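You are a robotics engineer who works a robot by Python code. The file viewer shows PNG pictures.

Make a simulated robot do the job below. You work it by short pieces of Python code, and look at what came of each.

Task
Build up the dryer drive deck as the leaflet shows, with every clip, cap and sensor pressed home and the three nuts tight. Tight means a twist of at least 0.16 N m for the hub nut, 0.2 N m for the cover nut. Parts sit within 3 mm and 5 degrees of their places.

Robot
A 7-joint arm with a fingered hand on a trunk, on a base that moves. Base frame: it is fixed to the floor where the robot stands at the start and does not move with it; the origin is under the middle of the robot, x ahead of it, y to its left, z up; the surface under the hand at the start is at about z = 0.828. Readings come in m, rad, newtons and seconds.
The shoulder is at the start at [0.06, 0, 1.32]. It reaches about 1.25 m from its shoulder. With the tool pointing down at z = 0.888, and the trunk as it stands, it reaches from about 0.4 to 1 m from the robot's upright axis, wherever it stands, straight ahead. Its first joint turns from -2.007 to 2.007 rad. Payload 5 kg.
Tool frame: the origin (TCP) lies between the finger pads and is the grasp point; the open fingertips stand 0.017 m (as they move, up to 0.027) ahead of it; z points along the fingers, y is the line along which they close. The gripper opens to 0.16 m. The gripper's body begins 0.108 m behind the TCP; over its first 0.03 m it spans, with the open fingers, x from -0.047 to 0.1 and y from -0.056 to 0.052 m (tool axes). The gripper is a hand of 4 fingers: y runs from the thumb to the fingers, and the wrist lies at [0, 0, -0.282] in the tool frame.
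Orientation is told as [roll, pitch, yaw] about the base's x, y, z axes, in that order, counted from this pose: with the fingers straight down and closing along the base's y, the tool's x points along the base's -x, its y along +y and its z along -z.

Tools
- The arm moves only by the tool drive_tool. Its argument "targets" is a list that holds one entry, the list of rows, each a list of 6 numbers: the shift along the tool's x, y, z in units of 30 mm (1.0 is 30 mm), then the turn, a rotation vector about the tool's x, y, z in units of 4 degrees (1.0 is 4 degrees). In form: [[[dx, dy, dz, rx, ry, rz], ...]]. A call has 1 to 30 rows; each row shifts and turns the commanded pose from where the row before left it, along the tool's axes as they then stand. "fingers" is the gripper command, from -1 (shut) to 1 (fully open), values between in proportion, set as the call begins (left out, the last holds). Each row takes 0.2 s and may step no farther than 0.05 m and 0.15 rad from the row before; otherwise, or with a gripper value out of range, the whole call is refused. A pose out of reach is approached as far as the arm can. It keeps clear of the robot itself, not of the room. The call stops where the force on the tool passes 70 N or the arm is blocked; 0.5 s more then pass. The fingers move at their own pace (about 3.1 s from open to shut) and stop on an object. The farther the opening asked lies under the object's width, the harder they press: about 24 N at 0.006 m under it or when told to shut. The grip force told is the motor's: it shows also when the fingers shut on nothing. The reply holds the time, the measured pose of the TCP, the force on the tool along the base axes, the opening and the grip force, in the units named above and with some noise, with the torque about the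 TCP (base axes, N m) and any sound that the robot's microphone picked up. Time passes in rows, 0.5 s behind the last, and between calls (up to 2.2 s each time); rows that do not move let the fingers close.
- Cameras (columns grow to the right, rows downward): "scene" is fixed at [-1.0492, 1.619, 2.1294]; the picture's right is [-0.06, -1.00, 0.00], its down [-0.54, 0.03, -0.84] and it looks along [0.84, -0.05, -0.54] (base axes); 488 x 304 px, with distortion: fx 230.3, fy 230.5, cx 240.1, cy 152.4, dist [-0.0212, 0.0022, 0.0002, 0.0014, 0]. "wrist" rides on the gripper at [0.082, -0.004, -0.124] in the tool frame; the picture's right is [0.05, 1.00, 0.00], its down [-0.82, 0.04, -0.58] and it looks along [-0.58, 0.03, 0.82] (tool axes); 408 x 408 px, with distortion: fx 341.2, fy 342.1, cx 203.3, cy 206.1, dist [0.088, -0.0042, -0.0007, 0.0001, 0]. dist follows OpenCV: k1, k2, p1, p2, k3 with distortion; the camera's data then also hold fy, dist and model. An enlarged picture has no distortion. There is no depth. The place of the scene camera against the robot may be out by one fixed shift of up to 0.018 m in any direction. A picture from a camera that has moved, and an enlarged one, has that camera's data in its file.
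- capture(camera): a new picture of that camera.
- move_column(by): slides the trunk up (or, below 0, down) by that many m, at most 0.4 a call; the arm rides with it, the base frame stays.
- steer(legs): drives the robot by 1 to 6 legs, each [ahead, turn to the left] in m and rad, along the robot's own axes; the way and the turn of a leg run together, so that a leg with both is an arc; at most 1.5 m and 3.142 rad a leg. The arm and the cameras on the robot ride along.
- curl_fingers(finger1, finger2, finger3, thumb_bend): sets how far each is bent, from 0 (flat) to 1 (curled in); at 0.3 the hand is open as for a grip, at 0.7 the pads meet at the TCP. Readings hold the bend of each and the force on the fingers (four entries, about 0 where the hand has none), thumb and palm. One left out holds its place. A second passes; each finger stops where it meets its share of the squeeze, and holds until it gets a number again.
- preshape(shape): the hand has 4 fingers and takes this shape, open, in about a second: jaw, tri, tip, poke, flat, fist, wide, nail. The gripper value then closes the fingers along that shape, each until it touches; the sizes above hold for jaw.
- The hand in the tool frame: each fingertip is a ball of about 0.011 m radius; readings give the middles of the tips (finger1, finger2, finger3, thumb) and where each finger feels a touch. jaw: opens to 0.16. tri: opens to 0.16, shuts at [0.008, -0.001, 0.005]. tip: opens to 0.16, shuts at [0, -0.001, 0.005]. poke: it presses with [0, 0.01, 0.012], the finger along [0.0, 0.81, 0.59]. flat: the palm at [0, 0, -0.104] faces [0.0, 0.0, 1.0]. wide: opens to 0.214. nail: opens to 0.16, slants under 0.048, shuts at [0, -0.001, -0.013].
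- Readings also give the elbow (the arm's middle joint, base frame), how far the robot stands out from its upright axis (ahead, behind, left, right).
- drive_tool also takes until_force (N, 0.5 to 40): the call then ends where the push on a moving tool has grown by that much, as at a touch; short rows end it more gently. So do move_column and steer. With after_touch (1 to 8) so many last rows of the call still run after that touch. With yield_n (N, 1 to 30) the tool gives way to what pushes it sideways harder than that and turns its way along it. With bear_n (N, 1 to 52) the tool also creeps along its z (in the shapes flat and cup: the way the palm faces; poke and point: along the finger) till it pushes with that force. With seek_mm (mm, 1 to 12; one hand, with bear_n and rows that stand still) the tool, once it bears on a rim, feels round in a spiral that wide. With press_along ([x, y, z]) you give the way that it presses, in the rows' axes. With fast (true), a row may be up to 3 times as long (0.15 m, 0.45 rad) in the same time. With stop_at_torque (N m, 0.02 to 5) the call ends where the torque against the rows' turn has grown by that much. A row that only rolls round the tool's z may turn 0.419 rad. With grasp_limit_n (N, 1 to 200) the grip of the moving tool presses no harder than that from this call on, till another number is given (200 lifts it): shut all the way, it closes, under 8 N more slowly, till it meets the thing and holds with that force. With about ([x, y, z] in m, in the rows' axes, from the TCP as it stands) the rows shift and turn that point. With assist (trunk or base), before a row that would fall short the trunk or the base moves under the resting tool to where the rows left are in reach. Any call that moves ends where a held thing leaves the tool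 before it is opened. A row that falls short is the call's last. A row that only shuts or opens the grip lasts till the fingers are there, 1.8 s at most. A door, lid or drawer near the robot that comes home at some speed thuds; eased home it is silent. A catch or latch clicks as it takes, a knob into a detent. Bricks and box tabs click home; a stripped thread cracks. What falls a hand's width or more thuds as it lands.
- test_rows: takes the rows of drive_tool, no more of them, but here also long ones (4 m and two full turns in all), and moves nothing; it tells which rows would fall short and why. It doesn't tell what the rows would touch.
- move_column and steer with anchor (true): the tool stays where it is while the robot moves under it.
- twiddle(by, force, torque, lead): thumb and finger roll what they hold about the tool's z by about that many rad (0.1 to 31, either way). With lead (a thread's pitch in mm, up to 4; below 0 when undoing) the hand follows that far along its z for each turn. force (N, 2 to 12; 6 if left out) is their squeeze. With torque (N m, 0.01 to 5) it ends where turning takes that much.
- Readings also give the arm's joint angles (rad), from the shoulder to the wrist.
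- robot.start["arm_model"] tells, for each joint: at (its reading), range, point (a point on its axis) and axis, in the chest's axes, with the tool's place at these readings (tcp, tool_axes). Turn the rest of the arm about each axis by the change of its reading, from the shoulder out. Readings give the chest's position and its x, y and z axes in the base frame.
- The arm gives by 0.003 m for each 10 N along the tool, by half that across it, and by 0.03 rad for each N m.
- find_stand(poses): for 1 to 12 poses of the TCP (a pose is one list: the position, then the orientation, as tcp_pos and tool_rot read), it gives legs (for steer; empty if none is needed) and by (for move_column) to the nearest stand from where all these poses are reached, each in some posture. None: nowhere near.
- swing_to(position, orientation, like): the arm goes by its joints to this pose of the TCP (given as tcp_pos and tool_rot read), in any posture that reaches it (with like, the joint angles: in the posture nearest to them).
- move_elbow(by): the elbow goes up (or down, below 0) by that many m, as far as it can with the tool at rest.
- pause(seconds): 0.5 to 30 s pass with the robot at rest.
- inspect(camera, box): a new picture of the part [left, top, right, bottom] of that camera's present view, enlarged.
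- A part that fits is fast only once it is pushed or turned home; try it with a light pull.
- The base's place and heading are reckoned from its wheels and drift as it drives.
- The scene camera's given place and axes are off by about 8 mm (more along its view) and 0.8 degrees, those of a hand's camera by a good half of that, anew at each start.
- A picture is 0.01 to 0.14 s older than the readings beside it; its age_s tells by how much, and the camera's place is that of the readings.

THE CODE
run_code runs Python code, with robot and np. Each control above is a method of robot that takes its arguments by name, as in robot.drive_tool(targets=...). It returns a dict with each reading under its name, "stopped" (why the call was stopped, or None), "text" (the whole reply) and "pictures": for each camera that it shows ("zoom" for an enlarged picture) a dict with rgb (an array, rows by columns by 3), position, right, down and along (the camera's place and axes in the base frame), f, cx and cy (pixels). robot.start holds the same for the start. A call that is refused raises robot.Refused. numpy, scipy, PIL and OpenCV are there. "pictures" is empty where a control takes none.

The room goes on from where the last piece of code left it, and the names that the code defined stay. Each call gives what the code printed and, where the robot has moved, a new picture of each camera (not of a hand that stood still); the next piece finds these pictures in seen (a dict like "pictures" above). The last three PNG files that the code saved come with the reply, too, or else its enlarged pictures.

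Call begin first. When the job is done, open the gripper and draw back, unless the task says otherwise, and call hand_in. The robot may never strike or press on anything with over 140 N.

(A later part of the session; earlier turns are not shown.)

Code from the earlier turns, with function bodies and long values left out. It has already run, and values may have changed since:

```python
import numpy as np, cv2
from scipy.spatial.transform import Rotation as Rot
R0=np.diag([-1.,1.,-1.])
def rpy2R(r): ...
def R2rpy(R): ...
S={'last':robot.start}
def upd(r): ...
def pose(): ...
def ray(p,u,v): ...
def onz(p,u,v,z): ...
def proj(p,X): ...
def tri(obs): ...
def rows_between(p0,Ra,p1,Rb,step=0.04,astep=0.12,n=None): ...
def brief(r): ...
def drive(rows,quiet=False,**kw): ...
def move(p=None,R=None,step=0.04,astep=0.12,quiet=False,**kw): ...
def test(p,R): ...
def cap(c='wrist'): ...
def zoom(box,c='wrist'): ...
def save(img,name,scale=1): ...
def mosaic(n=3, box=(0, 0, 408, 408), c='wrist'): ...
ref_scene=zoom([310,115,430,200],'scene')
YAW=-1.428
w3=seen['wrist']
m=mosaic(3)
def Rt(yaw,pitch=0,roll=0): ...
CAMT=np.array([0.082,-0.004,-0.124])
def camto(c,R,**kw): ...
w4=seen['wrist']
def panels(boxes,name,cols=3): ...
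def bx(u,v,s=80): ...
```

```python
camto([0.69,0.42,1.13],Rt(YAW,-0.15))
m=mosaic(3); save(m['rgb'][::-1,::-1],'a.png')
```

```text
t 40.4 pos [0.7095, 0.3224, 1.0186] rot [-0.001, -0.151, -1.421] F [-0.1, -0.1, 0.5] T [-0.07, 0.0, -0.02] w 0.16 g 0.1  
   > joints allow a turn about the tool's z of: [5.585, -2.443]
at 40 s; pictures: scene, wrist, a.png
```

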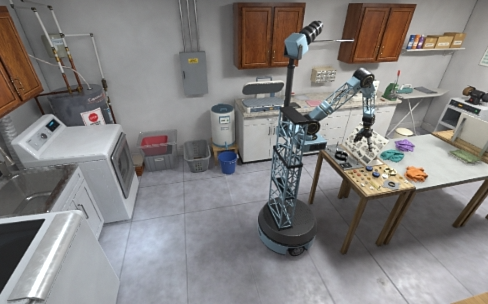

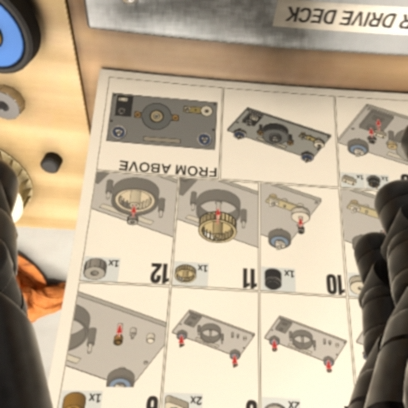

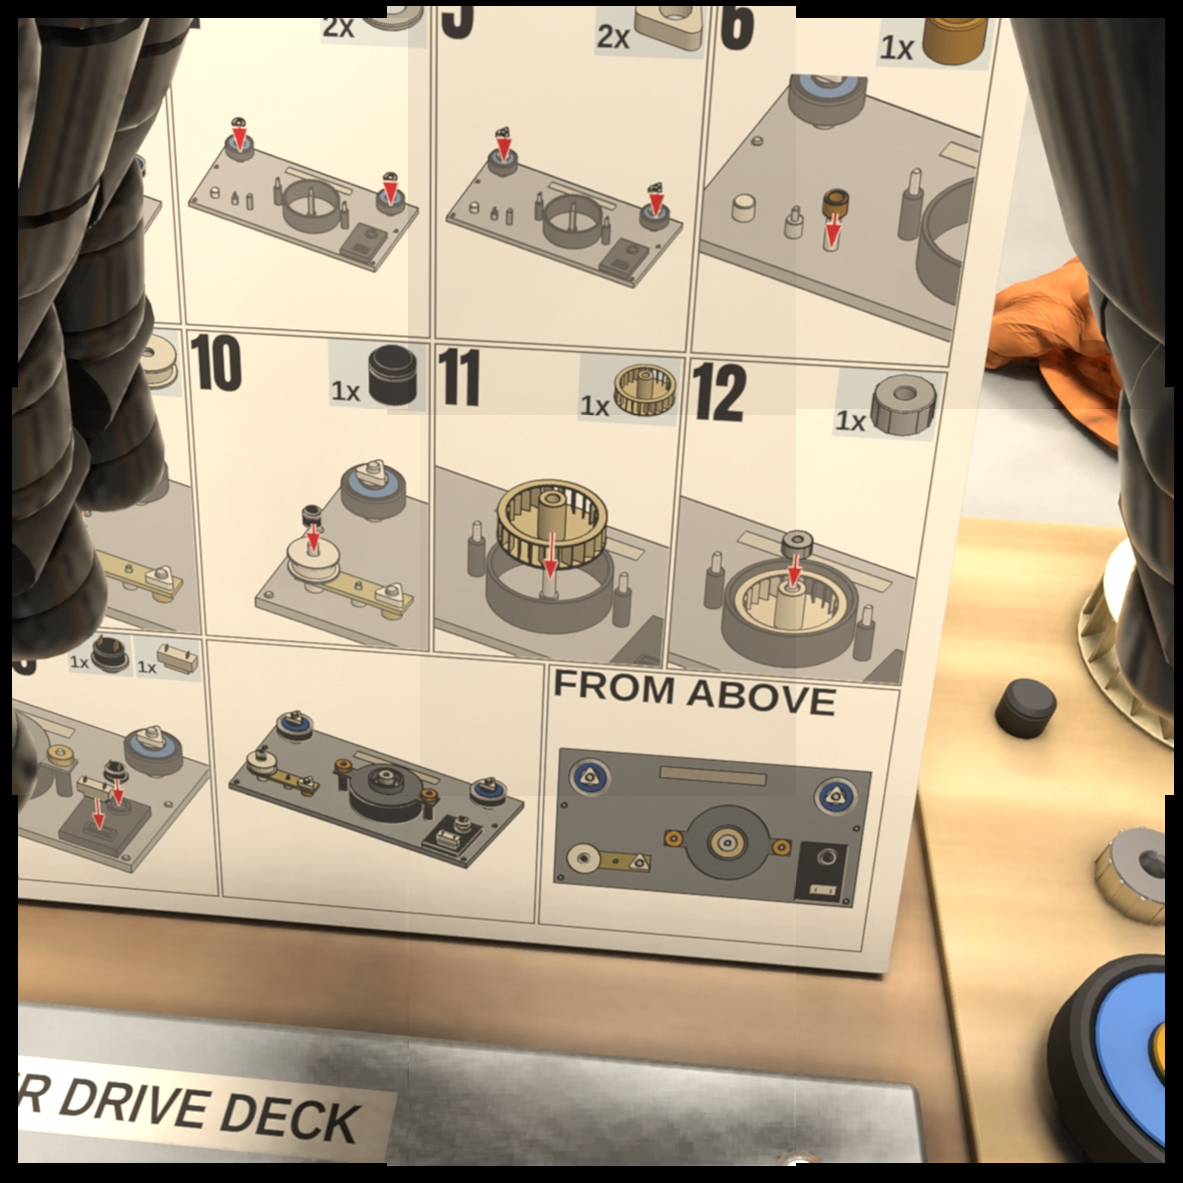

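```python
panels([bx(190,112,70),bx(135,112,70),bx(300,140,70),bx(260,125,70)],'b.png',2)
camto([0.60,0.5,1.25],Rt(YAW,0.0),quiet=True)
camto([0.44,0.38,1.27],Rt(YAW,0.40))
mP=mosaic(4); save(mP['rgb'][::-1,::-1],'a.png')
print(mP['rgb'].shape)
```

```text
t 43.3 pos [0.4481, 0.3556, 1.1225] rot [0.007, 0.404, -1.429] F [0.3, 0.5, -0.9] T [-0.03, -0.01, -0.03] w 0.16 g 0.0  
   > joints allow a turn about the tool's z of: [5.76, -1.92]
(1566, 1566, 3)
at 43 s; pictures: scene, wrist, b.png, a.png
```

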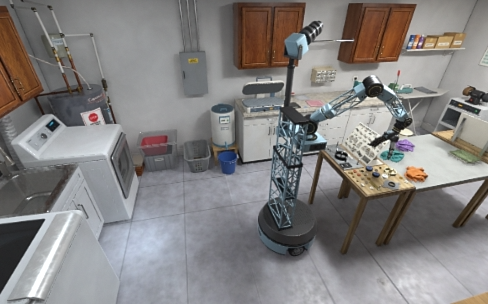

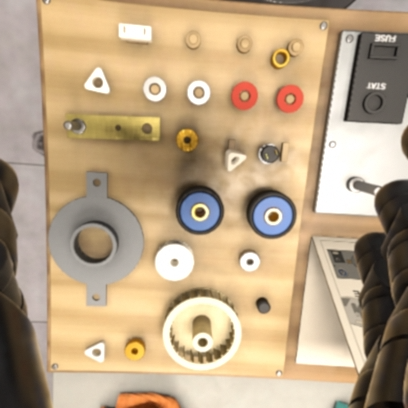

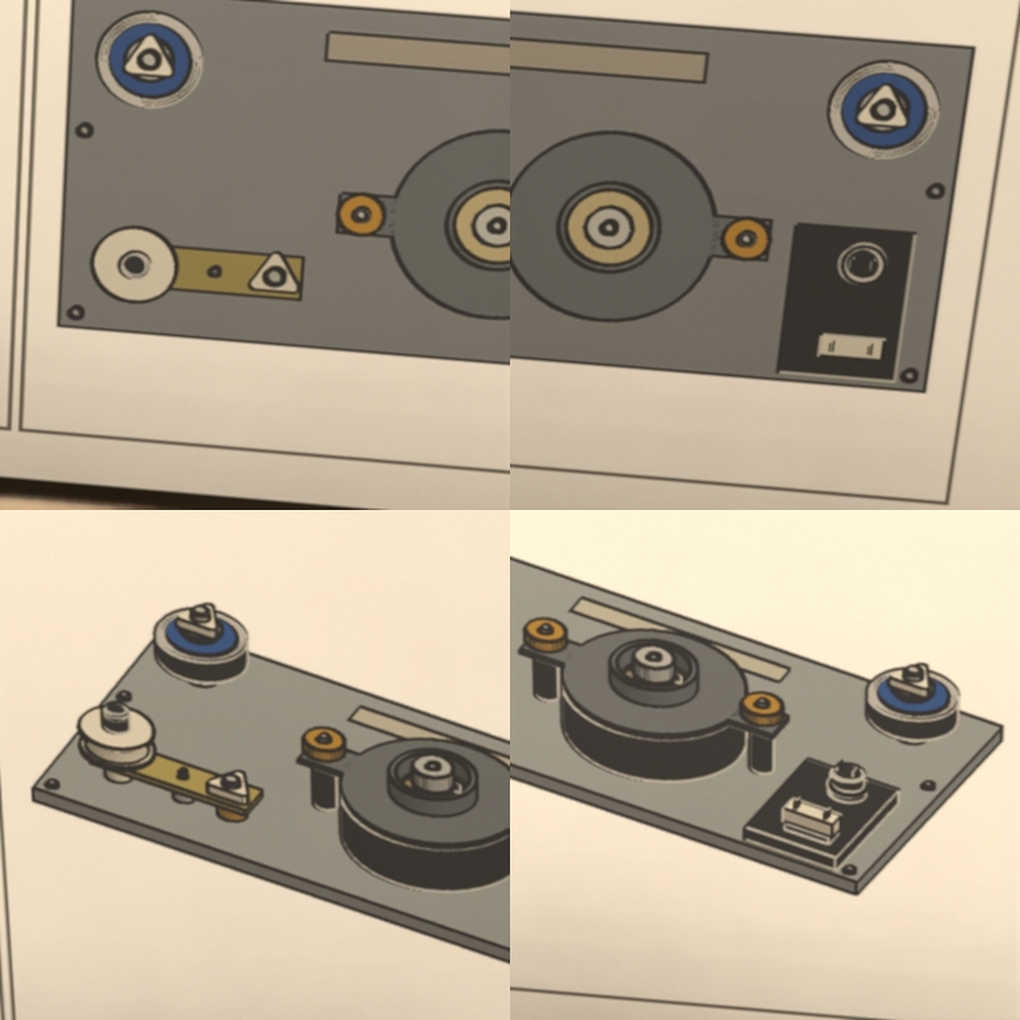

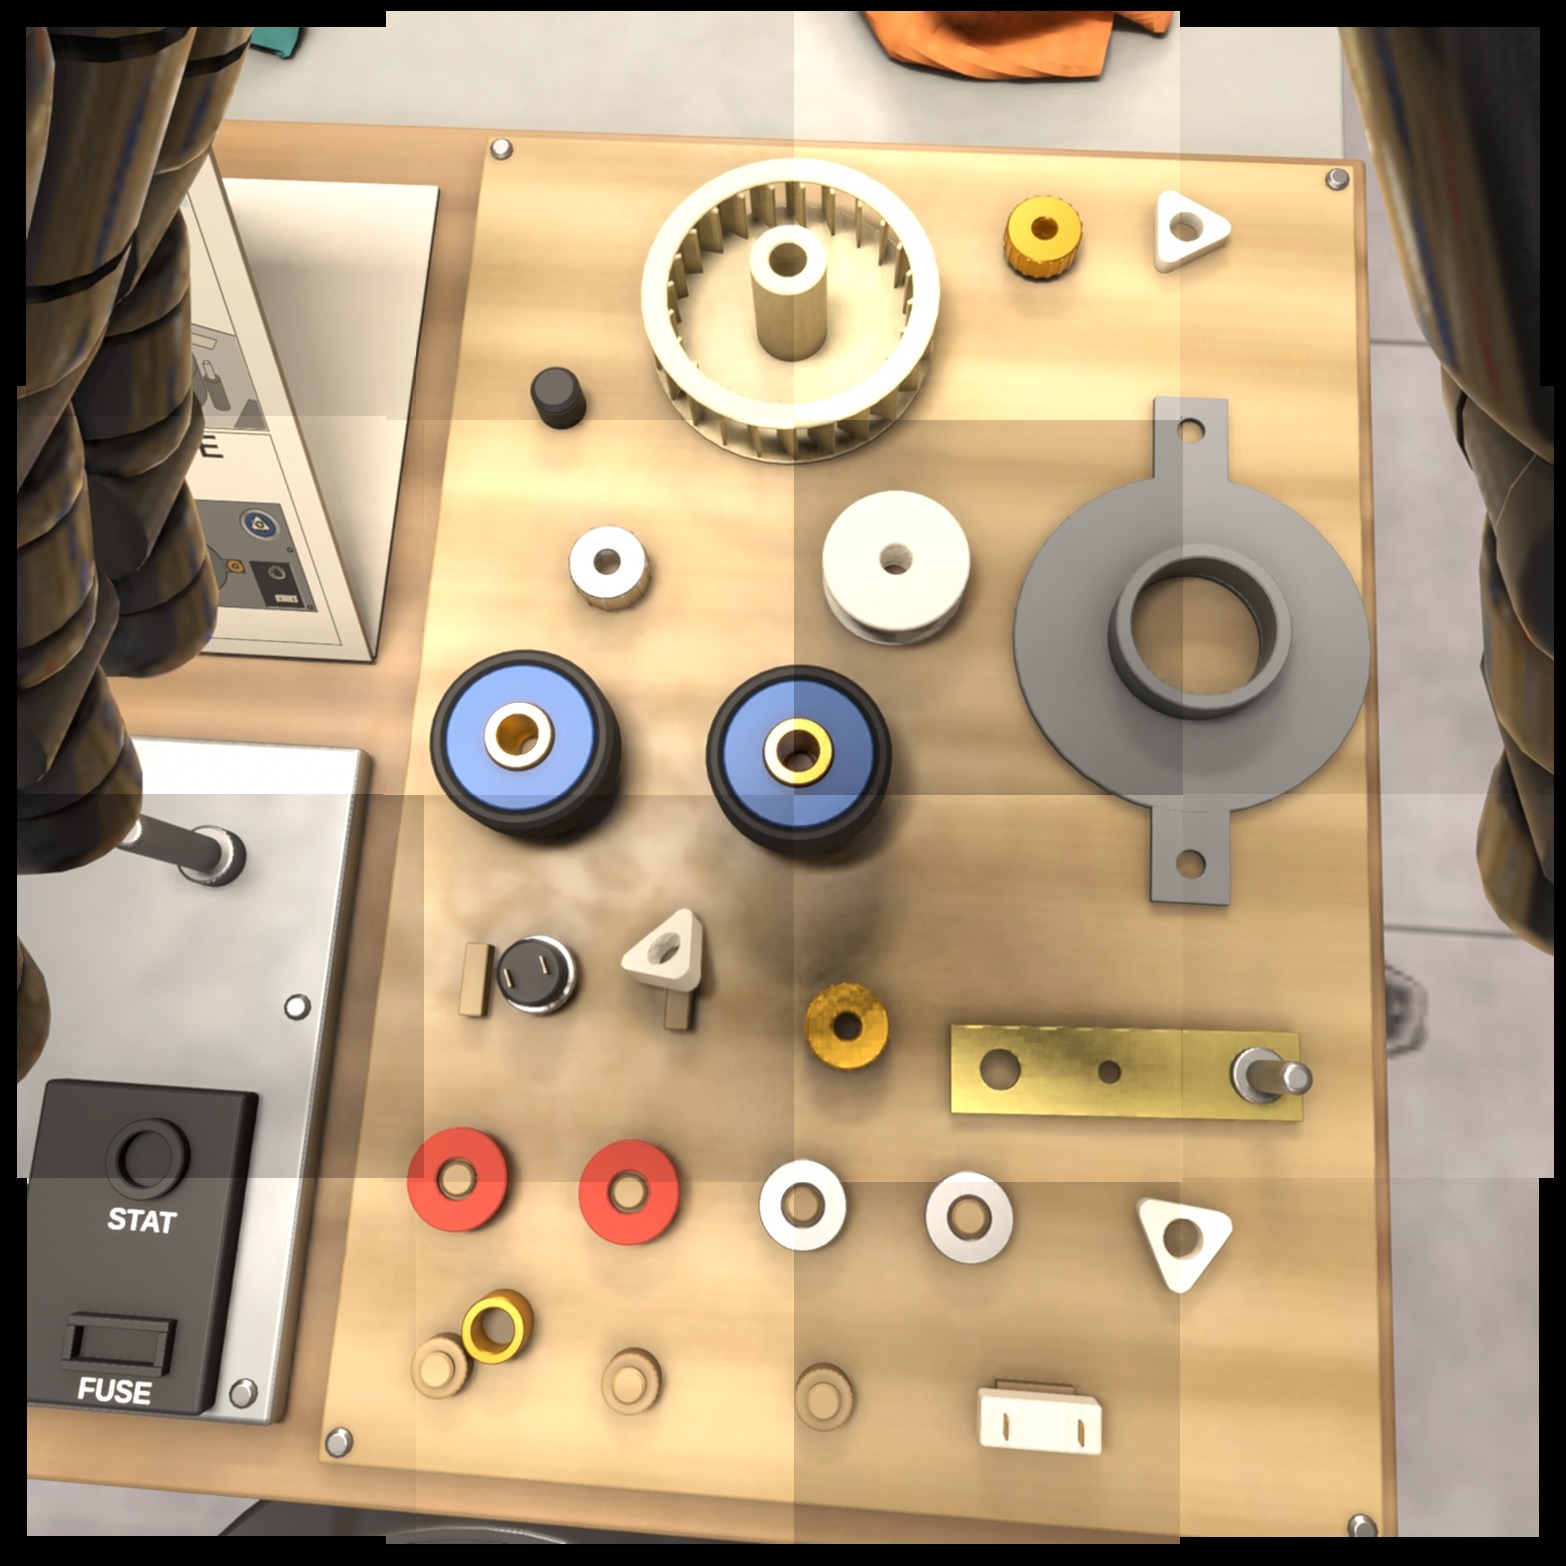

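```python
def M2(p,u,v):
    h,w=p['rgb'].shape[:2]; return w-1-u,h-1-v
for n,(u,v) in dict(red1=(457,1179),red2=(629,1191),st1=(802,1205),st2=(969,1217),bush=(492,1330),stat=(533,972),clipT=(664,948),fuse=(1041,1420),clip2=(1183,1238),clip3=(1186,227),nut1=(847,1025),nut2=(1044,229),hub=(607,561),cap=(555,390),wheel=(787,259),pul=(895,558),rol1=(518,735),rol2=(798,751),cover=(1204,627),arm=(1109,1071)).items():
    print(n,onz(mP,*M2(mP,u,v),0.845).round(3))
camto([0.44,0.62,1.07],Rt(YAW,-0.15))
mQ=mosaic(4); save(mQ['rgb'][::-1,::-1],'a.png')
```

```text
red1 [0.543 0.439 0.845]
red2 [0.489 0.432 0.845]
st1 [0.436 0.426 0.845]
st2 [0.385 0.419 0.845]
bush [0.522 0.48  0.845]
stat [0.534 0.372 0.845]
clipT [0.494 0.356 0.845]
fuse [0.354 0.472 0.845]
clip2 [0.32  0.413 0.845]
clip3 [0.362 0.068 0.845]
nut1 [0.432 0.369 0.845]
nut2 [0.412 0.077 0.845]
hub [0.541 0.23  0.845]
cap [0.573 0.171 0.845]
wheel [0.502 0.105 0.845]
pul [0.444 0.211 0.845]
rol1 [0.557 0.296 0.845]
rol2 [0.464 0.284 0.845]
cover [0.337 0.217 0.845]
arm [0.349 0.368 0.845]
t 45.0 pos [0.4556, 0.5216, 0.9609] rot [-0.009, -0.15, -1.427] F [0.0, -0.4, -0.4] T [0.01, -0.03, 0.02] w 0.16 g 0.1  
   > joints allow a turn about the tool's z of: [6.283, -2.443]
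at 45 s; pictures: scene, wrist, a.png
```

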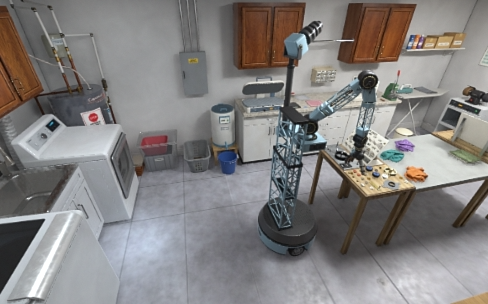

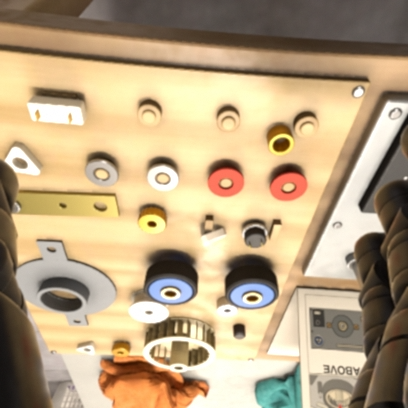

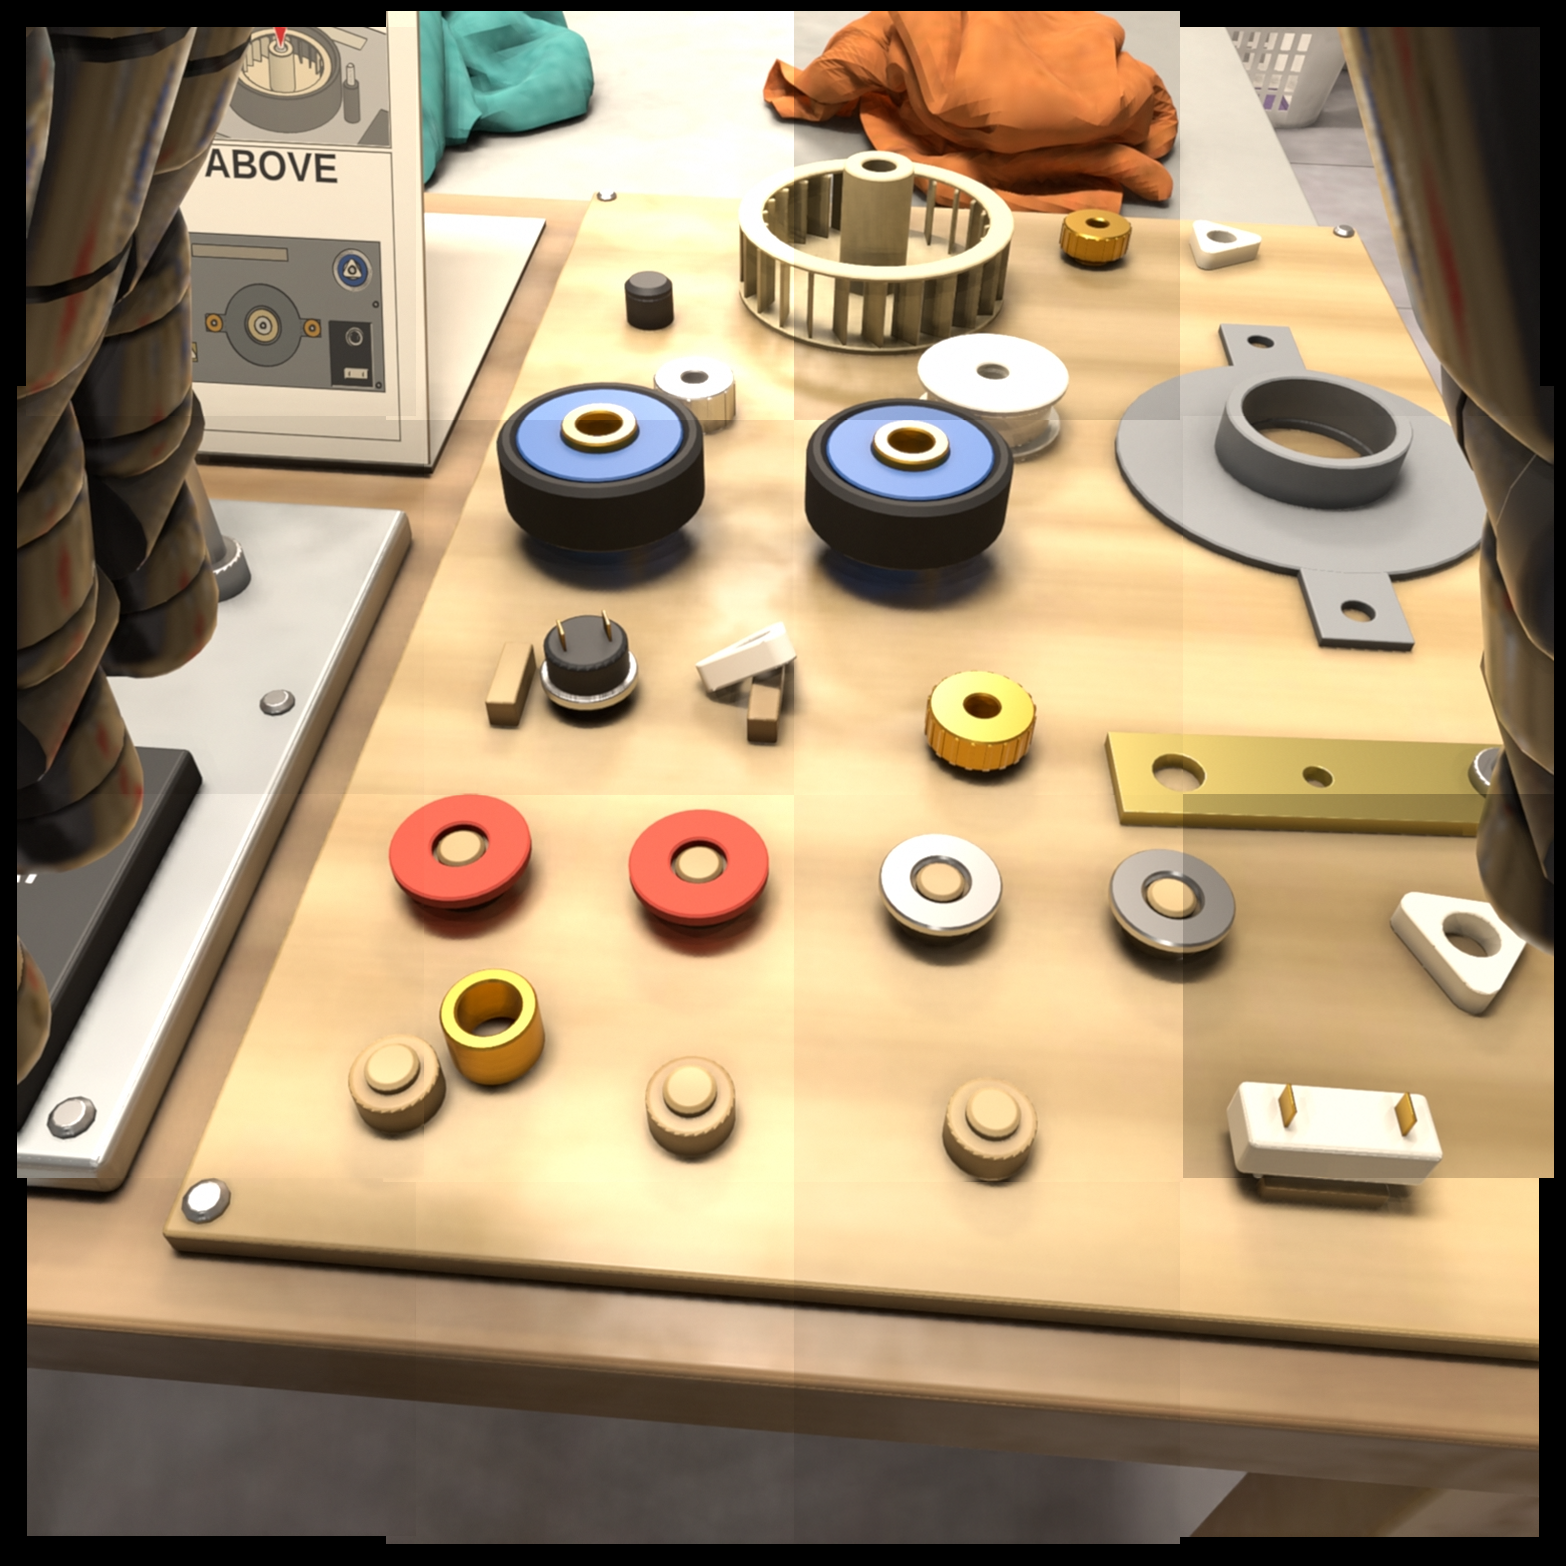

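```python
for i in range(5):
    r=robot.capture(camera='wrist'); p=r['pictures']['wrist']
    print([k for k in r if k!='pictures'],p['position'],p['along'],p['right'])
for i in range(5):
    r=upd(robot.pause(seconds=0.5)); p=cap(); print(r['time_s'],r['tcp_pos'],r['tool_rot'],r['joint angles'],r['chest position'],r['robot x, y, heading'],p['position'],p['along'],p['right'])
print(robot.start['arm_model'].keys())
```

```text
['stopped', 'text', 'taken'] [0.4382 0.6189 1.0717] [ 0.1182 -0.6821 -0.7217] [ 0.9817  0.1897 -0.0185]
['stopped', 'text', 'taken'] [0.4382 0.6189 1.0717] [ 0.1182 -0.6821 -0.7217] [ 0.9817  0.1897 -0.0185]
['stopped', 'text', 'taken'] [0.4382 0.6189 1.0717] [ 0.1182 -0.6821 -0.7217] [ 0.9817  0.1897 -0.0185]
['stopped', 'text', 'taken'] [0.4382 0.6189 1.0717] [ 0.1182 -0.6821 -0.7217] [ 0.9817  0.1897 -0.0185]
['stopped', 'text', 'taken'] [0.4382 0.6189 1.0717] [ 0.1182 -0.6821 -0.7217] [ 0.9817  0.1897 -0.0185]
45.5 [0.455, 0.521, 0.9582] [-0.013, -0.146, -1.427] [0.464, 0.635, -0.002, 2.442, -0.66, -0.091, -1.374] [0.5729, 1.0072, 1.3203] [0.5727, 1.0075, -1.426] [0.4389 0.6193 1.0704] [ 0.1181 -0.6804 -0.7233] [ 0.9814  0.1908 -0.0193]
46.0 [0.455, 0.5209, 0.9582] [-0.014, -0.147, -1.429] [0.463, 0.635, -0.002, 2.44, -0.66, -0.091, -1.374] [0.573, 1.0071, 1.3203] [0.5727, 1.0075, -1.426] [0.439  0.6192 1.0704] [ 0.1178 -0.6803 -0.7234] [ 0.9815  0.1907 -0.0195]
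46.5 [0.455, 0.5209, 0.9582] [-0.014, -0.147, -1.429] [0.464, 0.635, -0.002, 2.44, -0.66, -0.091, -1.374] [0.5729, 1.0071, 1.3203] [0.5727, 1.0074, -1.426] [0.4389 0.6192 1.0704] [ 0.1178 -0.6803 -0.7234] [ 0.9815  0.1906 -0.0195]
47.0 [0.455, 0.5209, 0.9582] [-0.014, -0.147, -1.429] [0.464, 0.635, -0.002, 2.44, -0.66, -0.091, -1.374] [0.5729, 1.0071, 1.3203] [0.5727, 1.0075, -1.426] [0.4389 0.6192 1.0704] [ 0.1178 -0.6803 -0.7234] [ 0.9815  0.1907 -0.0195]
47.5 [0.455, 0.5209, 0.9582] [-0.014, -0.147, -1.429] [0.464, 0.635, -0.002, 2.44, -0.66, -0.091, -1.374] [0.5729, 1.0072, 1.3203] [0.5727, 1.0075, -1.426] [0.4389 0.6192 1.0704] [ 0.1178 -0.6803 -0.7234] [ 0.9815  0.1906 -0.0195]
dict_keys(['at', 'range', 'point', 'axis', 'slides', 'tcp', 'tool_axes'])
at 48 s; pictures: scene, wrist
```

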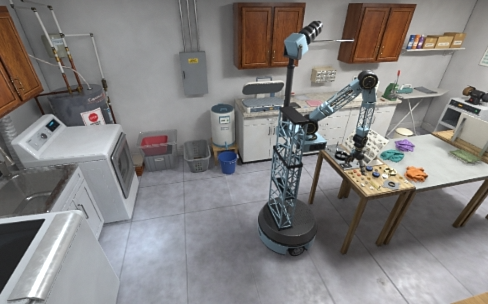

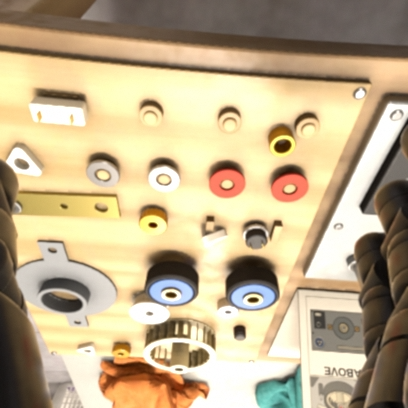

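```python
move([0.46,0.42,1.25],Rt(YAW),quiet=True)
r=upd(robot.move_column(by=-0.18)); brief(r); print(r['joint angles'],r['chest position'])
def settle(t=0.6): return upd(robot.pause(seconds=t))
CAMDIR=np.array([-0.5765,0.0305,0.8165])
def lookat(X,dist,R,**kw):
    c=np.array(X)-R@CAMDIR*dist
    r=camto(c,R,quiet=True,**kw); settle(); return r
views=[]
def addview(n=3):
    m=mosaic(n); m['tcp'],m['R']=pose(); views.append(m); return m
X0=[0.48,0.35,0.85]
for dy,pt,d in [(0,0,0.33),(0.9,0,0.33),(1.7,0.1,0.33)]:
    lookat(X0,d,Rt(YAW+dy,pt)); m=addview(); print(S['last']['tcp_pos'],S['last']['joint angles'])
save(np.hstack([cv2.resize(v['rgb'],(600,600)) for v in views]),'a.png')
```

```text
t 52.3 pos [0.4592, 0.4214, 1.0733] rot [0.004, 0.001, -1.423] F [-0.2, 0.7, 0.2] T [0.02, -0.02, 0.01] w 0.16 g 0.0  
[0.923, 0.283, 0.637, 2.033, -0.209, 0.89, -1.749] [0.5727, 1.0056, 1.1409]
[0.4585, 0.4555, 0.9938] [0.902, 0.335, 0.588, 2.176, -0.281, 0.702, -1.7]
[0.3834, 0.3999, 0.9965] [1.086, 0.501, 0.742, 1.993, -0.464, 0.813, -2.543]
[0.3916, 0.3193, 1.0052] [1.136, 0.74, 1.042, 1.819, -0.857, 1.047, -3.012]
at 59 s; pictures: scene, wrist, a.png
```

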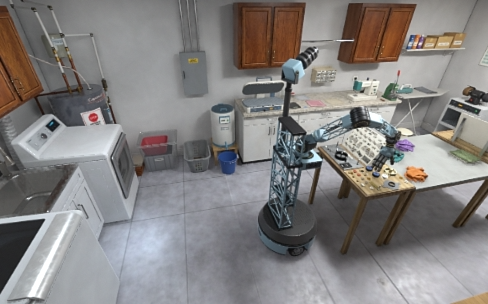

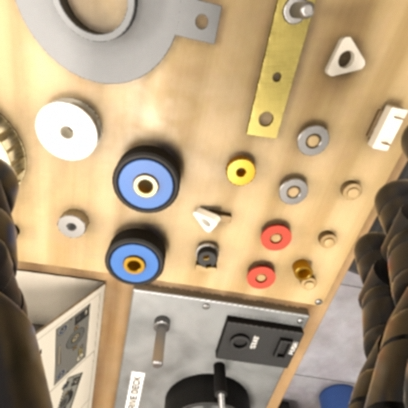

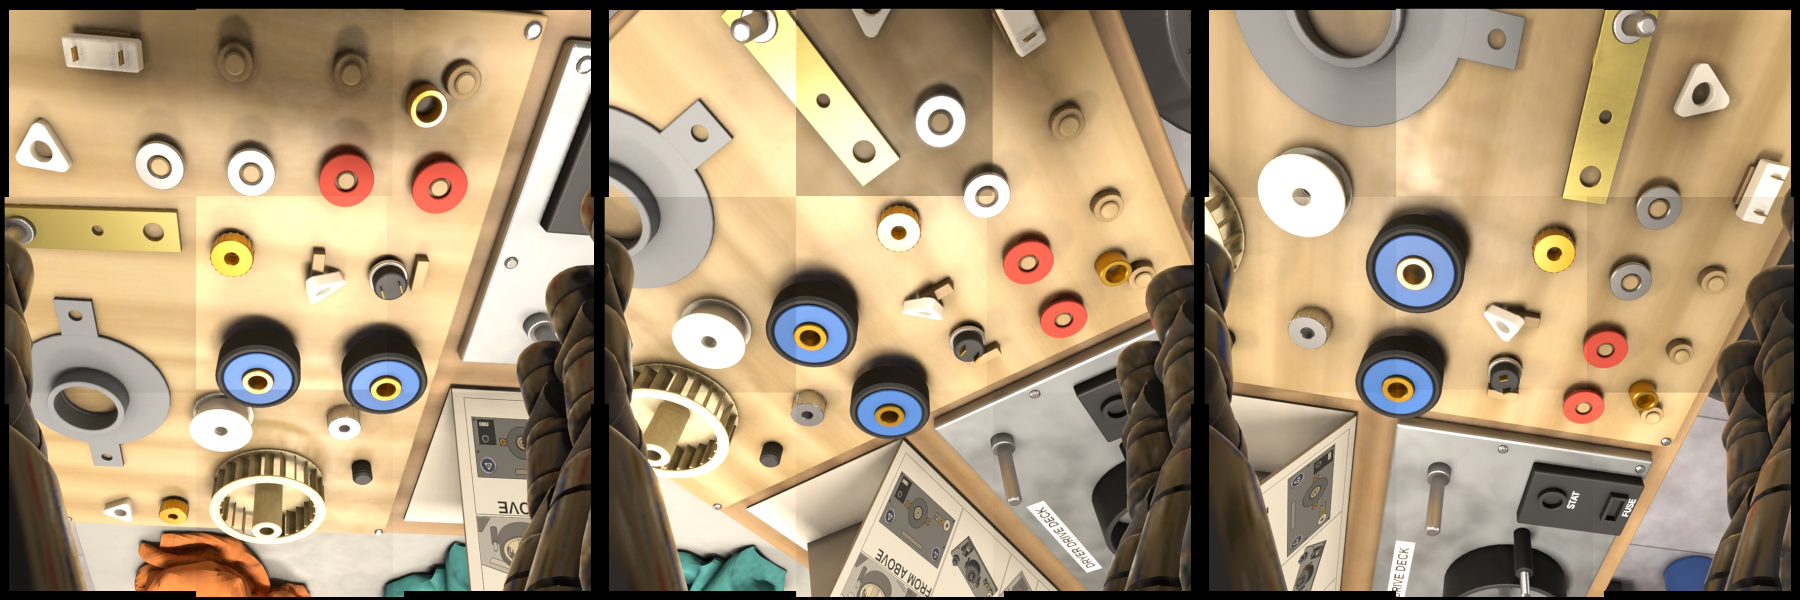

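```python
print(tri([(w3,123,328),(ref_scene,313.5,95)]))
print(tri([(w4,345,352),(ref_scene,205.5,26.5)]))
```

```text
(array([0.64541309, 0.18666563, 1.12305695]), [array([ 0.7, -4.1]), array([ 1.8, -1.6])])
(array([0.97508445, 0.2993606 , 1.16218477]), [array([ -1.2, -15.5]), array([ 2.9, -3. ])])
at 59 s; pictures: none, as the robot has not moved
```

```python
move([0.44,0.40,1.05],Rt(YAW),quiet=True)
for X,dy,pt,rl,d in [([0.48,0.37,0.85],-0.9,0,0,0.33),([0.45,0.38,0.85],-1.6,0.2,0,0.33),([0.46,0.38,0.85],-2.4,0.2,0,0.35),([0.47,0.37,0.85],-3.1,0,0,0.33)]:
    lookat(X,d,Rt(YAW+dy,pt,rl)); m=addview(); print(S['last']['tcp_pos'],S['last']['joint angles'])
move([0.44,0.38,1.05],Rt(YAW),quiet=True)
for X,dy,pt,rl,d in [([0.47,0.36,0.85],0,0.5,0,0.3),([0.47,0.38,0.85],0,0,0.35,0.3),([0.47,0.38,0.85],0,0,-0.35,0.3),([0.49,0.38,0.85],0,0,0,0.24)]:
    lookat(X,d,Rt(YAW+dy,pt,rl)); m=addview(); print(S['last']['tcp_pos'],S['last']['joint angles'])
ims=[cv2.resize(v['rgb'],(450,450)) for v in views[3:]]
save(np.vstack([np.hstack(ims[:4]),np.hstack(ims[4:])]),'a.png')
```

```text
[0.55, 0.4522, 0.996] [0.749, 0.316, 0.618, 2.201, -0.284, 0.698, -0.614]
[0.5261, 0.3957, 1.0141] [0.791, 0.412, 0.545, 2.012, -0.019, 0.822, -0.234]
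[0.5303, 0.3318, 1.0313] [0.586, 0.391, 0.34, 1.946, 0.073, 0.728, 0.497]
[0.4947, 0.263, 0.9944] [0.304, 0.569, 0.054, 1.695, -0.045, 0.88, 1.302]
[0.4607, 0.3817, 0.9986] [0.75, 0.737, 0.674, 1.655, -0.482, 1.438, -1.47]
[0.4102, 0.4633, 0.9637] [1.349, 0.637, 0.909, 2.054, -0.248, 0.862, -1.897]
[0.4935, 0.4741, 0.9651] [0.771, 0.382, 0.735, 2.313, -0.958, 0.764, -0.859]
[0.4807, 0.4357, 0.921] [1.04, 0.588, 0.846, 2.173, -0.71, 0.679, -1.265]
at 86 s; pictures: scene, wrist, a.png
```

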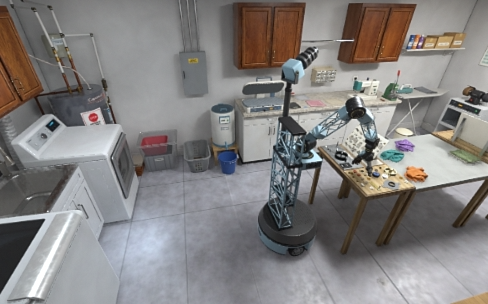

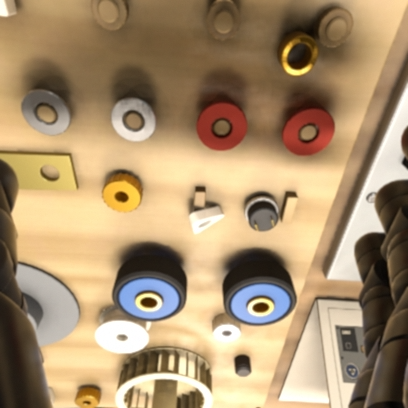

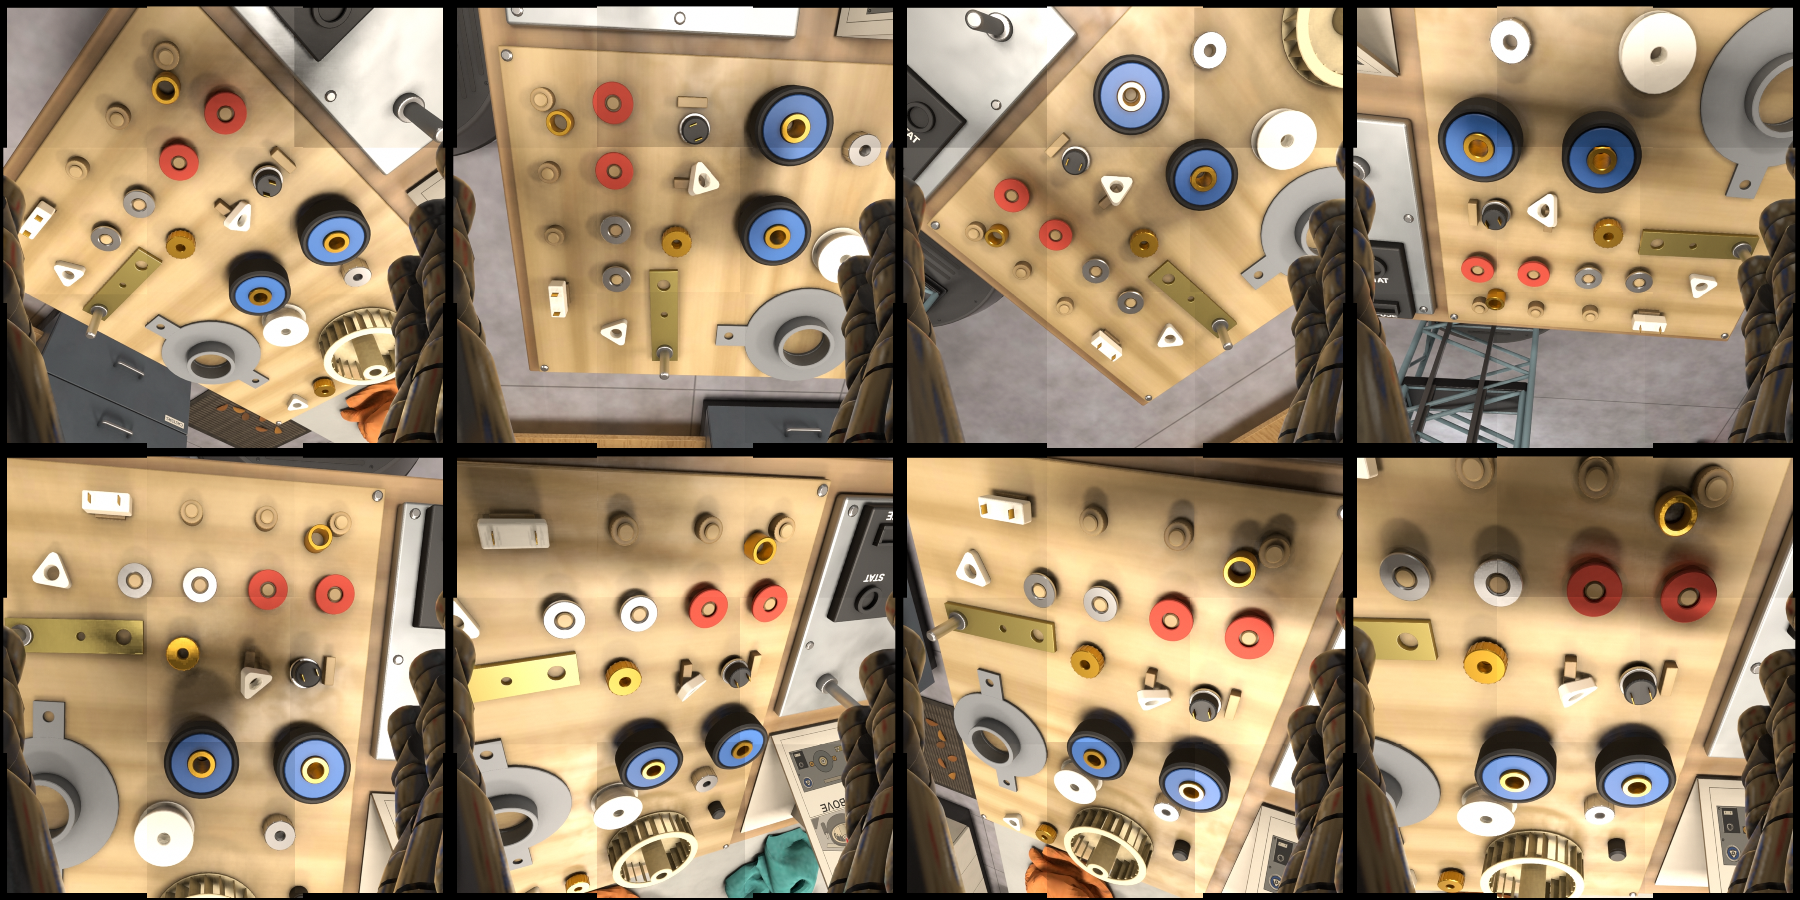

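```python
from scipy.optimize import least_squares
def blobs(img,kind):
    f=img.astype(float)+1
    if kind=='blue': sc=(f[...,2]-f[...,0])/ (f.max(2)+20); m=(sc>0.2)&(f[...,2]>80)
    else: sc=(f[...,0]-f[...,1])/(f[...,0]+10); m=(sc>0.38)&(f[...,2]>0.62*f[...,1])
    m=cv2.morphologyEx(m.astype(np.uint8),cv2.MORPH_OPEN,np.ones((3,3)))
    cs,_=cv2.findContours(m,cv2.RETR_EXTERNAL,cv2.CHAIN_APPROX_NONE)
    return [c[:,0].astype(float) for c in cs if cv2.contourArea(c)>2000]
tg=[('blue',[0.557,0.300,0.868]),('blue',[0.466,0.288,0.868]),('red',[0.543,0.439,0.845]),('red',[0.489,0.432,0.845])]
obs=[]
for i,v in enumerate(views):
    for j,(k,X) in enumerate(tg):
        uv=proj(v,X)[0]; bs=blobs(v['rgb'],k)
        if not bs: continue
        b=min(bs,key=lambda c:np.linalg.norm(c.mean(0)-uv))
        if np.linalg.norm(b.mean(0)-uv)<60:
            b=b[np.linspace(0,len(b)-1,48,endpoint=False).astype(int)]
            obs.append((i,j,b))
print(len(obs))
def camR(p):
    M=np.stack([p['right'],p['down'],p['along']],1); u,_,vt=np.linalg.svd(M); return u@vt
def rays(p,uv,cal):
    Rc=camR(p); o=np.array(p['position'])+Rc@cal[:3]; Rc=Rc@Rot.from_rotvec(cal[3:6]).as_matrix()
    f=p['f']*(1+cal[6])
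    d=np.c_[(uv[:,0]-p['cx'])/f,(uv[:,1]-p['cy'])/f,np.ones(len(uv))]@Rc.T
    return o,d
def cyl_res(o,d,c,r,z0,z1):
    s=d[:,:2]/d[:,2:]; a=o[:2]-c[:2]-s*o[2]   # xy(z)=a+s z
    zs=np.clip(-(a*s).sum(1)/np.maximum((s*s).sum(1),1e-9),z0,z1)
    return np.linalg.norm(a+s*zs[:,None],axis=1)-r
def res(x,usef=True):
    cal=x[:7].copy(); 
    if not usef: cal[6]=0
    P=x[7:19].reshape(4,3); rb,rr,tb,tr=x[19:23]; out=[]
    for i,j,b in obs:
        o,d=rays(views[i],b,cal); r,t=(rb,tb) if j<2 else (rr,tr)
        out.append(cyl_res(o,d,P[j],r,P[j,2]-t,P[j,2]))
    return np.concatenate(out)*1000
x0=np.r_[np.zeros(7),np.ravel([t[1] for t in tg]),0.023,0.015,0.0005,0.003]
for usef in (False,True):
    s=least_squares(res,x0,loss='soft_l1',f_scale=0.2,args=(usef,),x_scale=0.001)
    print(np.round(s.x[:7],4),'\n',s.x[7:19].reshape(4,3).round(4),s.x[19:].round(4),'rms',np.sqrt(np.mean(res(s.x,usef)**2)))
    print(np.sqrt((res(s.x,usef).reshape(-1,48)**2).mean(1)).round(2))
    if not usef: sol0=s.x
sol1=s.x
```

```text
44
[ 2.000e-04  1.200e-03 -4.900e-03  1.360e-02  6.800e-03 -1.320e-02
  4.892e-01] 
 [[0.5558 0.3048 0.8629]
 [0.4663 0.2927 0.863 ]
 [0.5471 0.4454 0.8411]
 [0.4922 0.4382 0.8411]] [0.0241 0.016  0.0004 0.0007] rms 0.7039490139519554
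[0.77 0.99 0.41 0.58 0.35 0.18 0.52 0.38 0.97 1.1  0.8  0.78 0.41 0.55
 0.48 0.7  0.46 0.45 0.63 0.44 0.28 0.36 0.45 0.67 0.54 0.49 1.2  1.4
 0.48 0.45 0.49 0.41 0.98 0.86 1.15 1.13 0.71 0.65 0.96 0.93 0.38 0.34
 0.61 0.52]
[ 0.0001  0.0011 -0.0057  0.0133  0.0071 -0.0135  0.0037] 
 [[0.5558 0.3049 0.8628]
 [0.4663 0.2927 0.8629]
 [0.547  0.4454 0.841 ]
 [0.4922 0.4381 0.841 ]] [0.0241 0.016  0.0004 0.0006] rms 0.7036223953221037
[0.79 0.99 0.41 0.57 0.35 0.17 0.5  0.37 0.98 1.08 0.78 0.76 0.42 0.53
 0.47 0.69 0.45 0.46 0.65 0.45 0.28 0.35 0.42 0.66 0.56 0.51 1.17 1.38
 0.48 0.45 0.49 0.41 0.97 0.88 1.17 1.15 0.69 0.66 0.97 0.93 0.35 0.32
 0.66 0.58]
at 86 s; pictures: none, as the robot has not moved
```

```python
x=sol0.copy(); x[6]=0
for i,v in enumerate(views):
    line=[]
    for ii,j,b in obs:
        if ii!=i: continue
        P=x[7:19].reshape(4,3)[j]; r,t=(x[19],x[21]) if j<2 else (x[20],x[22])
        o,d=rays(v,b,x[:7])
        s=least_squares(lambda q:cyl_res(o,d,P+[q[0],q[1],0],r+q[2],P[2]-t,P[2])*1000,np.zeros(3),loss='soft_l1',f_scale=0.2,x_scale=0.001)
        line.append(f"({s.x[0]*1000:5.1f},{s.x[1]*1000:5.1f},r{s.x[2]*1000:4.1f},e{np.sqrt(np.mean(s.fun**2)):.2f})")
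    print(i,' '.join(line))
```

```text
0 ( -0.6, -0.9,r 0.1,e0.12) ( -0.9, -1.0,r 0.1,e0.17) ( -0.4, -0.4,r-0.1,e0.11) ( -0.7, -0.5,r-0.0,e0.16)
1 ( -0.3,  0.1,r 0.2,e0.15) ( -0.1,  0.1,r 0.1,e0.11) ( -0.3,  0.3,r-0.2,e0.41) ( -0.1,  0.2,r-0.1,e0.36)
2 (  0.4,  1.3,r 0.1,e0.14) (  0.4,  1.5,r 0.1,e0.08) ( -0.3,  1.0,r-0.1,e0.59) (  0.0,  1.0,r 0.1,e0.35)
3 ( -0.4, -0.4,r 0.1,e0.11) ( -0.6, -0.3,r 0.1,e0.14) ( -0.7, -0.1,r 0.0,e0.12) ( -0.9, -0.2,r-0.0,e0.17)
4 ( -0.6,  0.1,r-0.1,e0.12) ( -0.4,  0.4,r-0.1,e0.12) ( -0.7,  0.5,r-0.0,e0.08) ( -0.5,  0.3,r 0.0,e0.10)
5 (  0.3, -0.2,r 0.1,e0.09) (  0.4, -0.2,r-0.2,e0.09) (  0.4, -0.3,r 0.2,e0.19) (  0.6, -0.6,r 0.2,e0.23)
6 (  0.7, -0.3,r 0.0,e0.08) (  0.3, -0.5,r-0.2,e0.10) (  0.7, -1.3,r 0.5,e0.45) (  0.8, -1.5,r 0.5,e0.40)
7 ( -0.7, -0.1,r-0.1,e0.10) ( -0.4, -0.1,r-0.3,e0.11) ( -0.6,  0.0,r-0.0,e0.22) ( -0.5, -0.1,r 0.0,e0.09)
8 (  1.4,  0.4,r 0.1,e0.17) (  1.3,  0.2,r-0.0,e0.14) (  1.6,  0.3,r-0.2,e0.25) (  1.6,  0.1,r-0.1,e0.14)
9 (  1.0,  0.2,r-0.1,e0.16) (  0.9,  0.2,r-0.0,e0.14) (  1.4, -0.2,r-0.1,e0.12) (  1.3, -0.3,r-0.1,e0.15)
10 ( -0.0,  0.5,r-0.0,e0.15) ( -0.3,  0.3,r 0.0,e0.15) (  0.6,  0.4,r-0.2,e0.30) (  0.2,  0.6,r 0.1,e0.15)
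at 86 s; pictures: none, as the robot has not moved
```

```python
AM=robot.start['arm_model']
Q=[[0.902, 0.335, 0.588, 2.176, -0.281, 0.702, -1.7],[1.086, 0.501, 0.742, 1.993, -0.464, 0.813, -2.543],[1.136, 0.74, 1.042, 1.819, -0.857, 1.047, -3.012],
[0.749, 0.316, 0.618, 2.201, -0.284, 0.698, -0.614],[0.791, 0.412, 0.545, 2.012, -0.019, 0.822, -0.234],[0.586, 0.391, 0.34, 1.946, 0.073, 0.728, 0.497],[0.304, 0.569, 0.054, 1.695, -0.045, 0.88, 1.302],
[0.75, 0.737, 0.674, 1.655, -0.482, 1.438, -1.47],[1.349, 0.637, 0.909, 2.054, -0.248, 0.862, -1.897],[0.771, 0.382, 0.735, 2.313, -0.958, 0.764, -0.859],[1.04, 0.588, 0.846, 2.173, -0.71, 0.679, -1.265]]
CH=np.array(S['last']['chest position']); CA=np.array(S['last']['chest axes']).T
def fk(q,CH=CH,CA=CA):
    R=np.eye(3);t=np.zeros(3);axs=[];pts=[]
    for i in range(7):
        a=np.array(AM['axis'][i]);a/=np.linalg.norm(a);p=np.array(AM['point'][i])
        axs.append(CA@R@a);pts.append(CH+CA@(R@p+t))
        Ri=Rot.from_rotvec(a*(q[i]-AM['at'][i])).as_matrix()
        t=t+R@(p-Ri@p);R=R@Ri
    return CH+CA@(R@np.array(AM['tcp'])+t),CA@R@np.array(AM['tool_axes']).T,np.array(axs),np.array(pts)
for v,q in zip(views,Q):
    v['q']=q; p,R,ax,pt=fk(q); v['ax'],v['pt']=ax,pt
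    print(((v['tcp']-p)*1000).round(1),(Rot.from_matrix(v['R']@R.T).as_rotvec()*1000).round(1))
def rays2(v,b,cal,dq):
    o,d=rays(v,b,cal)
    w=dq@v['ax']; do=(dq[:,None]*np.cross(v['ax'],o-v['pt'])).sum(0)
    return o+do,d@Rot.from_rotvec(w).as_matrix().T
def res2(x):
    cal=np.r_[x[:6],0]; P=x[7:19].reshape(4,3); rb,rr,tb,tr=x[19:23]; dq=x[23:30]; out=[]
    for i,j,b in obs:
        o,d=rays2(views[i],b,cal,dq); r,t=(rb,tb) if j<2 else (rr,tr)
        out.append(cyl_res(o,d,P[j],r,P[j,2]-t,P[j,2]))
    return np.r_[np.concatenate(out)*1000,dq/0.005,x[6]]
s=least_squares(res2,np.r_[x,np.zeros(7)],loss='soft_l1',f_scale=0.3,x_scale=0.001)
print(s.x[:6].round(4),s.x[7:19].reshape(4,3).round(4),s.x[19:23].round(4),s.x[23:].round(4),np.sqrt(np.mean(s.fun[:-8]**2)))
```

```text
[ 0.6 -0.3  0.1] [ 3.5 -0.6 -0.6]
[ 0.4 -0.2  1.6] [-0.  -0.4 -1. ]
[-0.1  0.8 -0.3] [ 0.2  0.1 -0.6]
[ 0.6 -0.3 -0.4] [ 0.1 -0.6 -0.8]
[0.7 0.5 0.8] [-1.   1.5  0.2]
[ 0.5  0.4 -0.2] [-0.4 -0.4 -0.9]
[-0.9 -1.7 -0.5] [-1.6 -1.1 -1.4]
[-0.6  0.9 -1. ] [-1.1  1.4 -3.7]
[-0.6  0.8  0.7] [ 1.  -0.9 -0.5]
[-0.3  0.5 -0.3] [ 2.5  0.2 -1.6]
[ 1.1  0.7 -0.8] [ 1.2  3.8 -0.4]
[ 0.0028  0.0002  0.0008  0.0109  0.0004 -0.0021] [[0.5587 0.304  0.8657]
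 [0.4705 0.2924 0.8657]
 [0.5508 0.4423 0.844 ]
 [0.4968 0.4354 0.8439]] [0.0237 0.0157 0.0007 0.0013] [ 0.0011 -0.0028  0.0096 -0.0009 -0.0009  0.0035  0.0003] 0.6391535755574274
at 86 s; pictures: none, as the robot has not moved
```

```python
import time
xs=sol0.copy(); xs[6]=0
def shifts(v):
    out=[]
    for j,(k,X) in enumerate(tg):
        P=xs[7:19].reshape(4,3)[j]; r,t=(xs[19],xs[21]) if j<2 else (xs[20],xs[22])
        uv=proj(v,P)[0]; b=min(blobs(v['rgb'],k),key=lambda c:np.linalg.norm(c.mean(0)-uv))[::4]
        o,d=rays(v,b,xs[:7])
        s=least_squares(lambda q:cyl_res(o,d,P+[q[0],q[1],0],r+q[2],P[2]-t,P[2])*1000,np.zeros(3),loss='soft_l1',f_scale=0.2,x_scale=0.001)
        out.append(s.x[:2]*1000)
    return np.round(np.mean(out,0),2)
Pn=np.array([0.48,0.44,0.97]);Rn=Rt(YAW)
t0=time.time()
for d in [(0.04,0,0),(-0.04,0,0),(0,0.04,0),(0,-0.04,0),(0,0,0.04),(0,0,-0.04),(0.04,0,0),(0,0,0.04)]:
    move(Pn+d,Rn,quiet=True); move(Pn,Rn,quiet=True); r=settle(1.0)
    m=mosaic(2,(50,50,370,370)); p,R,_,_=fk(r['joint angles'],np.array(r['chest position']),np.array(r['chest axes']).T)
    print(d,shifts(m),r['tcp_pos'],r['tool_rot'],r['robot x, y, heading'],r['chest position'],((pose()[0]-p)*1000).round(1),(Rot.from_matrix(pose()[1]@R.T).as_rotvec()*1000).round(1))
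print(time.time()-t0)
```

```text
(0.04, 0, 0) [-0.83  0.63] [0.4793, 0.4402, 0.9685] [-0.007, 0.003, -1.42] [0.5727, 1.0075, -1.426] [0.5725, 1.0058, 1.1404] [-0.3  0.8 -1.5] [0.7 1.  0.6]
(-0.04, 0, 0) [-0.67  0.06] [0.4787, 0.4416, 0.9696] [0.004, 0.002, -1.43] [0.5727, 1.0075, -1.426] [0.5725, 1.0058, 1.1404] [1.  0.6 0.4] [1.  0.  0.8]
(0, 0.04, 0) [ 0.68 -0.07] [0.4815, 0.4406, 0.9708] [0.001, 0.002, -1.43] [0.5727, 1.0074, -1.426] [0.5725, 1.0058, 1.1405] [ 1.6  0.3 -0. ] [-0.3  2.  -1. ]
(0, -0.04, 0) [-0.6  -1.19] [0.4782, 0.4385, 0.9692] [0.001, -0.003, -1.423] [0.5727, 1.0075, -1.426] [0.5725, 1.0058, 1.1405] [ 0.7 -0.7 -0.6] [-0.6 -0.  -1.1]
(0, 0, 0.04) [-1.41  0.15] [0.4798, 0.4395, 0.9722] [0.002, 0.003, -1.429] [0.5727, 1.0074, -1.426] [0.5725, 1.0057, 1.1397] [0.4 0.8 1.6] [-0.8 -0.5  3. ]
(0, 0, -0.04) [-0.27  0.49] [0.479, 0.4396, 0.9697] [-0.001, -0.001, -1.421] [0.5727, 1.0075, -1.426] [0.5725, 1.0057, 1.1395] [ 1.2 -0.2  0.4] [-1.7  0.3  0. ]
(0.04, 0, 0) [-0.17  0.34] [0.4788, 0.4408, 0.971] [0.002, 0.0, -1.43] [0.5727, 1.0075, -1.426] [0.5725, 1.0057, 1.1395] [0.1 0.3 1.7] [-0.5 -3.  -2. ]
(0, 0, 0.04) [-1.13  0.55] [0.4791, 0.4411, 0.97] [-0.009, 0.005, -1.43] [0.5727, 1.0075, -1.426] [0.5726, 1.005, 1.1407] [-0.   1.9 -0.3] [ 3.3  1.5 -1.1]
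57.24797511100769
at 108 s; pictures: scene, wrist, 304_zoom.png, 305_zoom.png, 306_zoom.png
```

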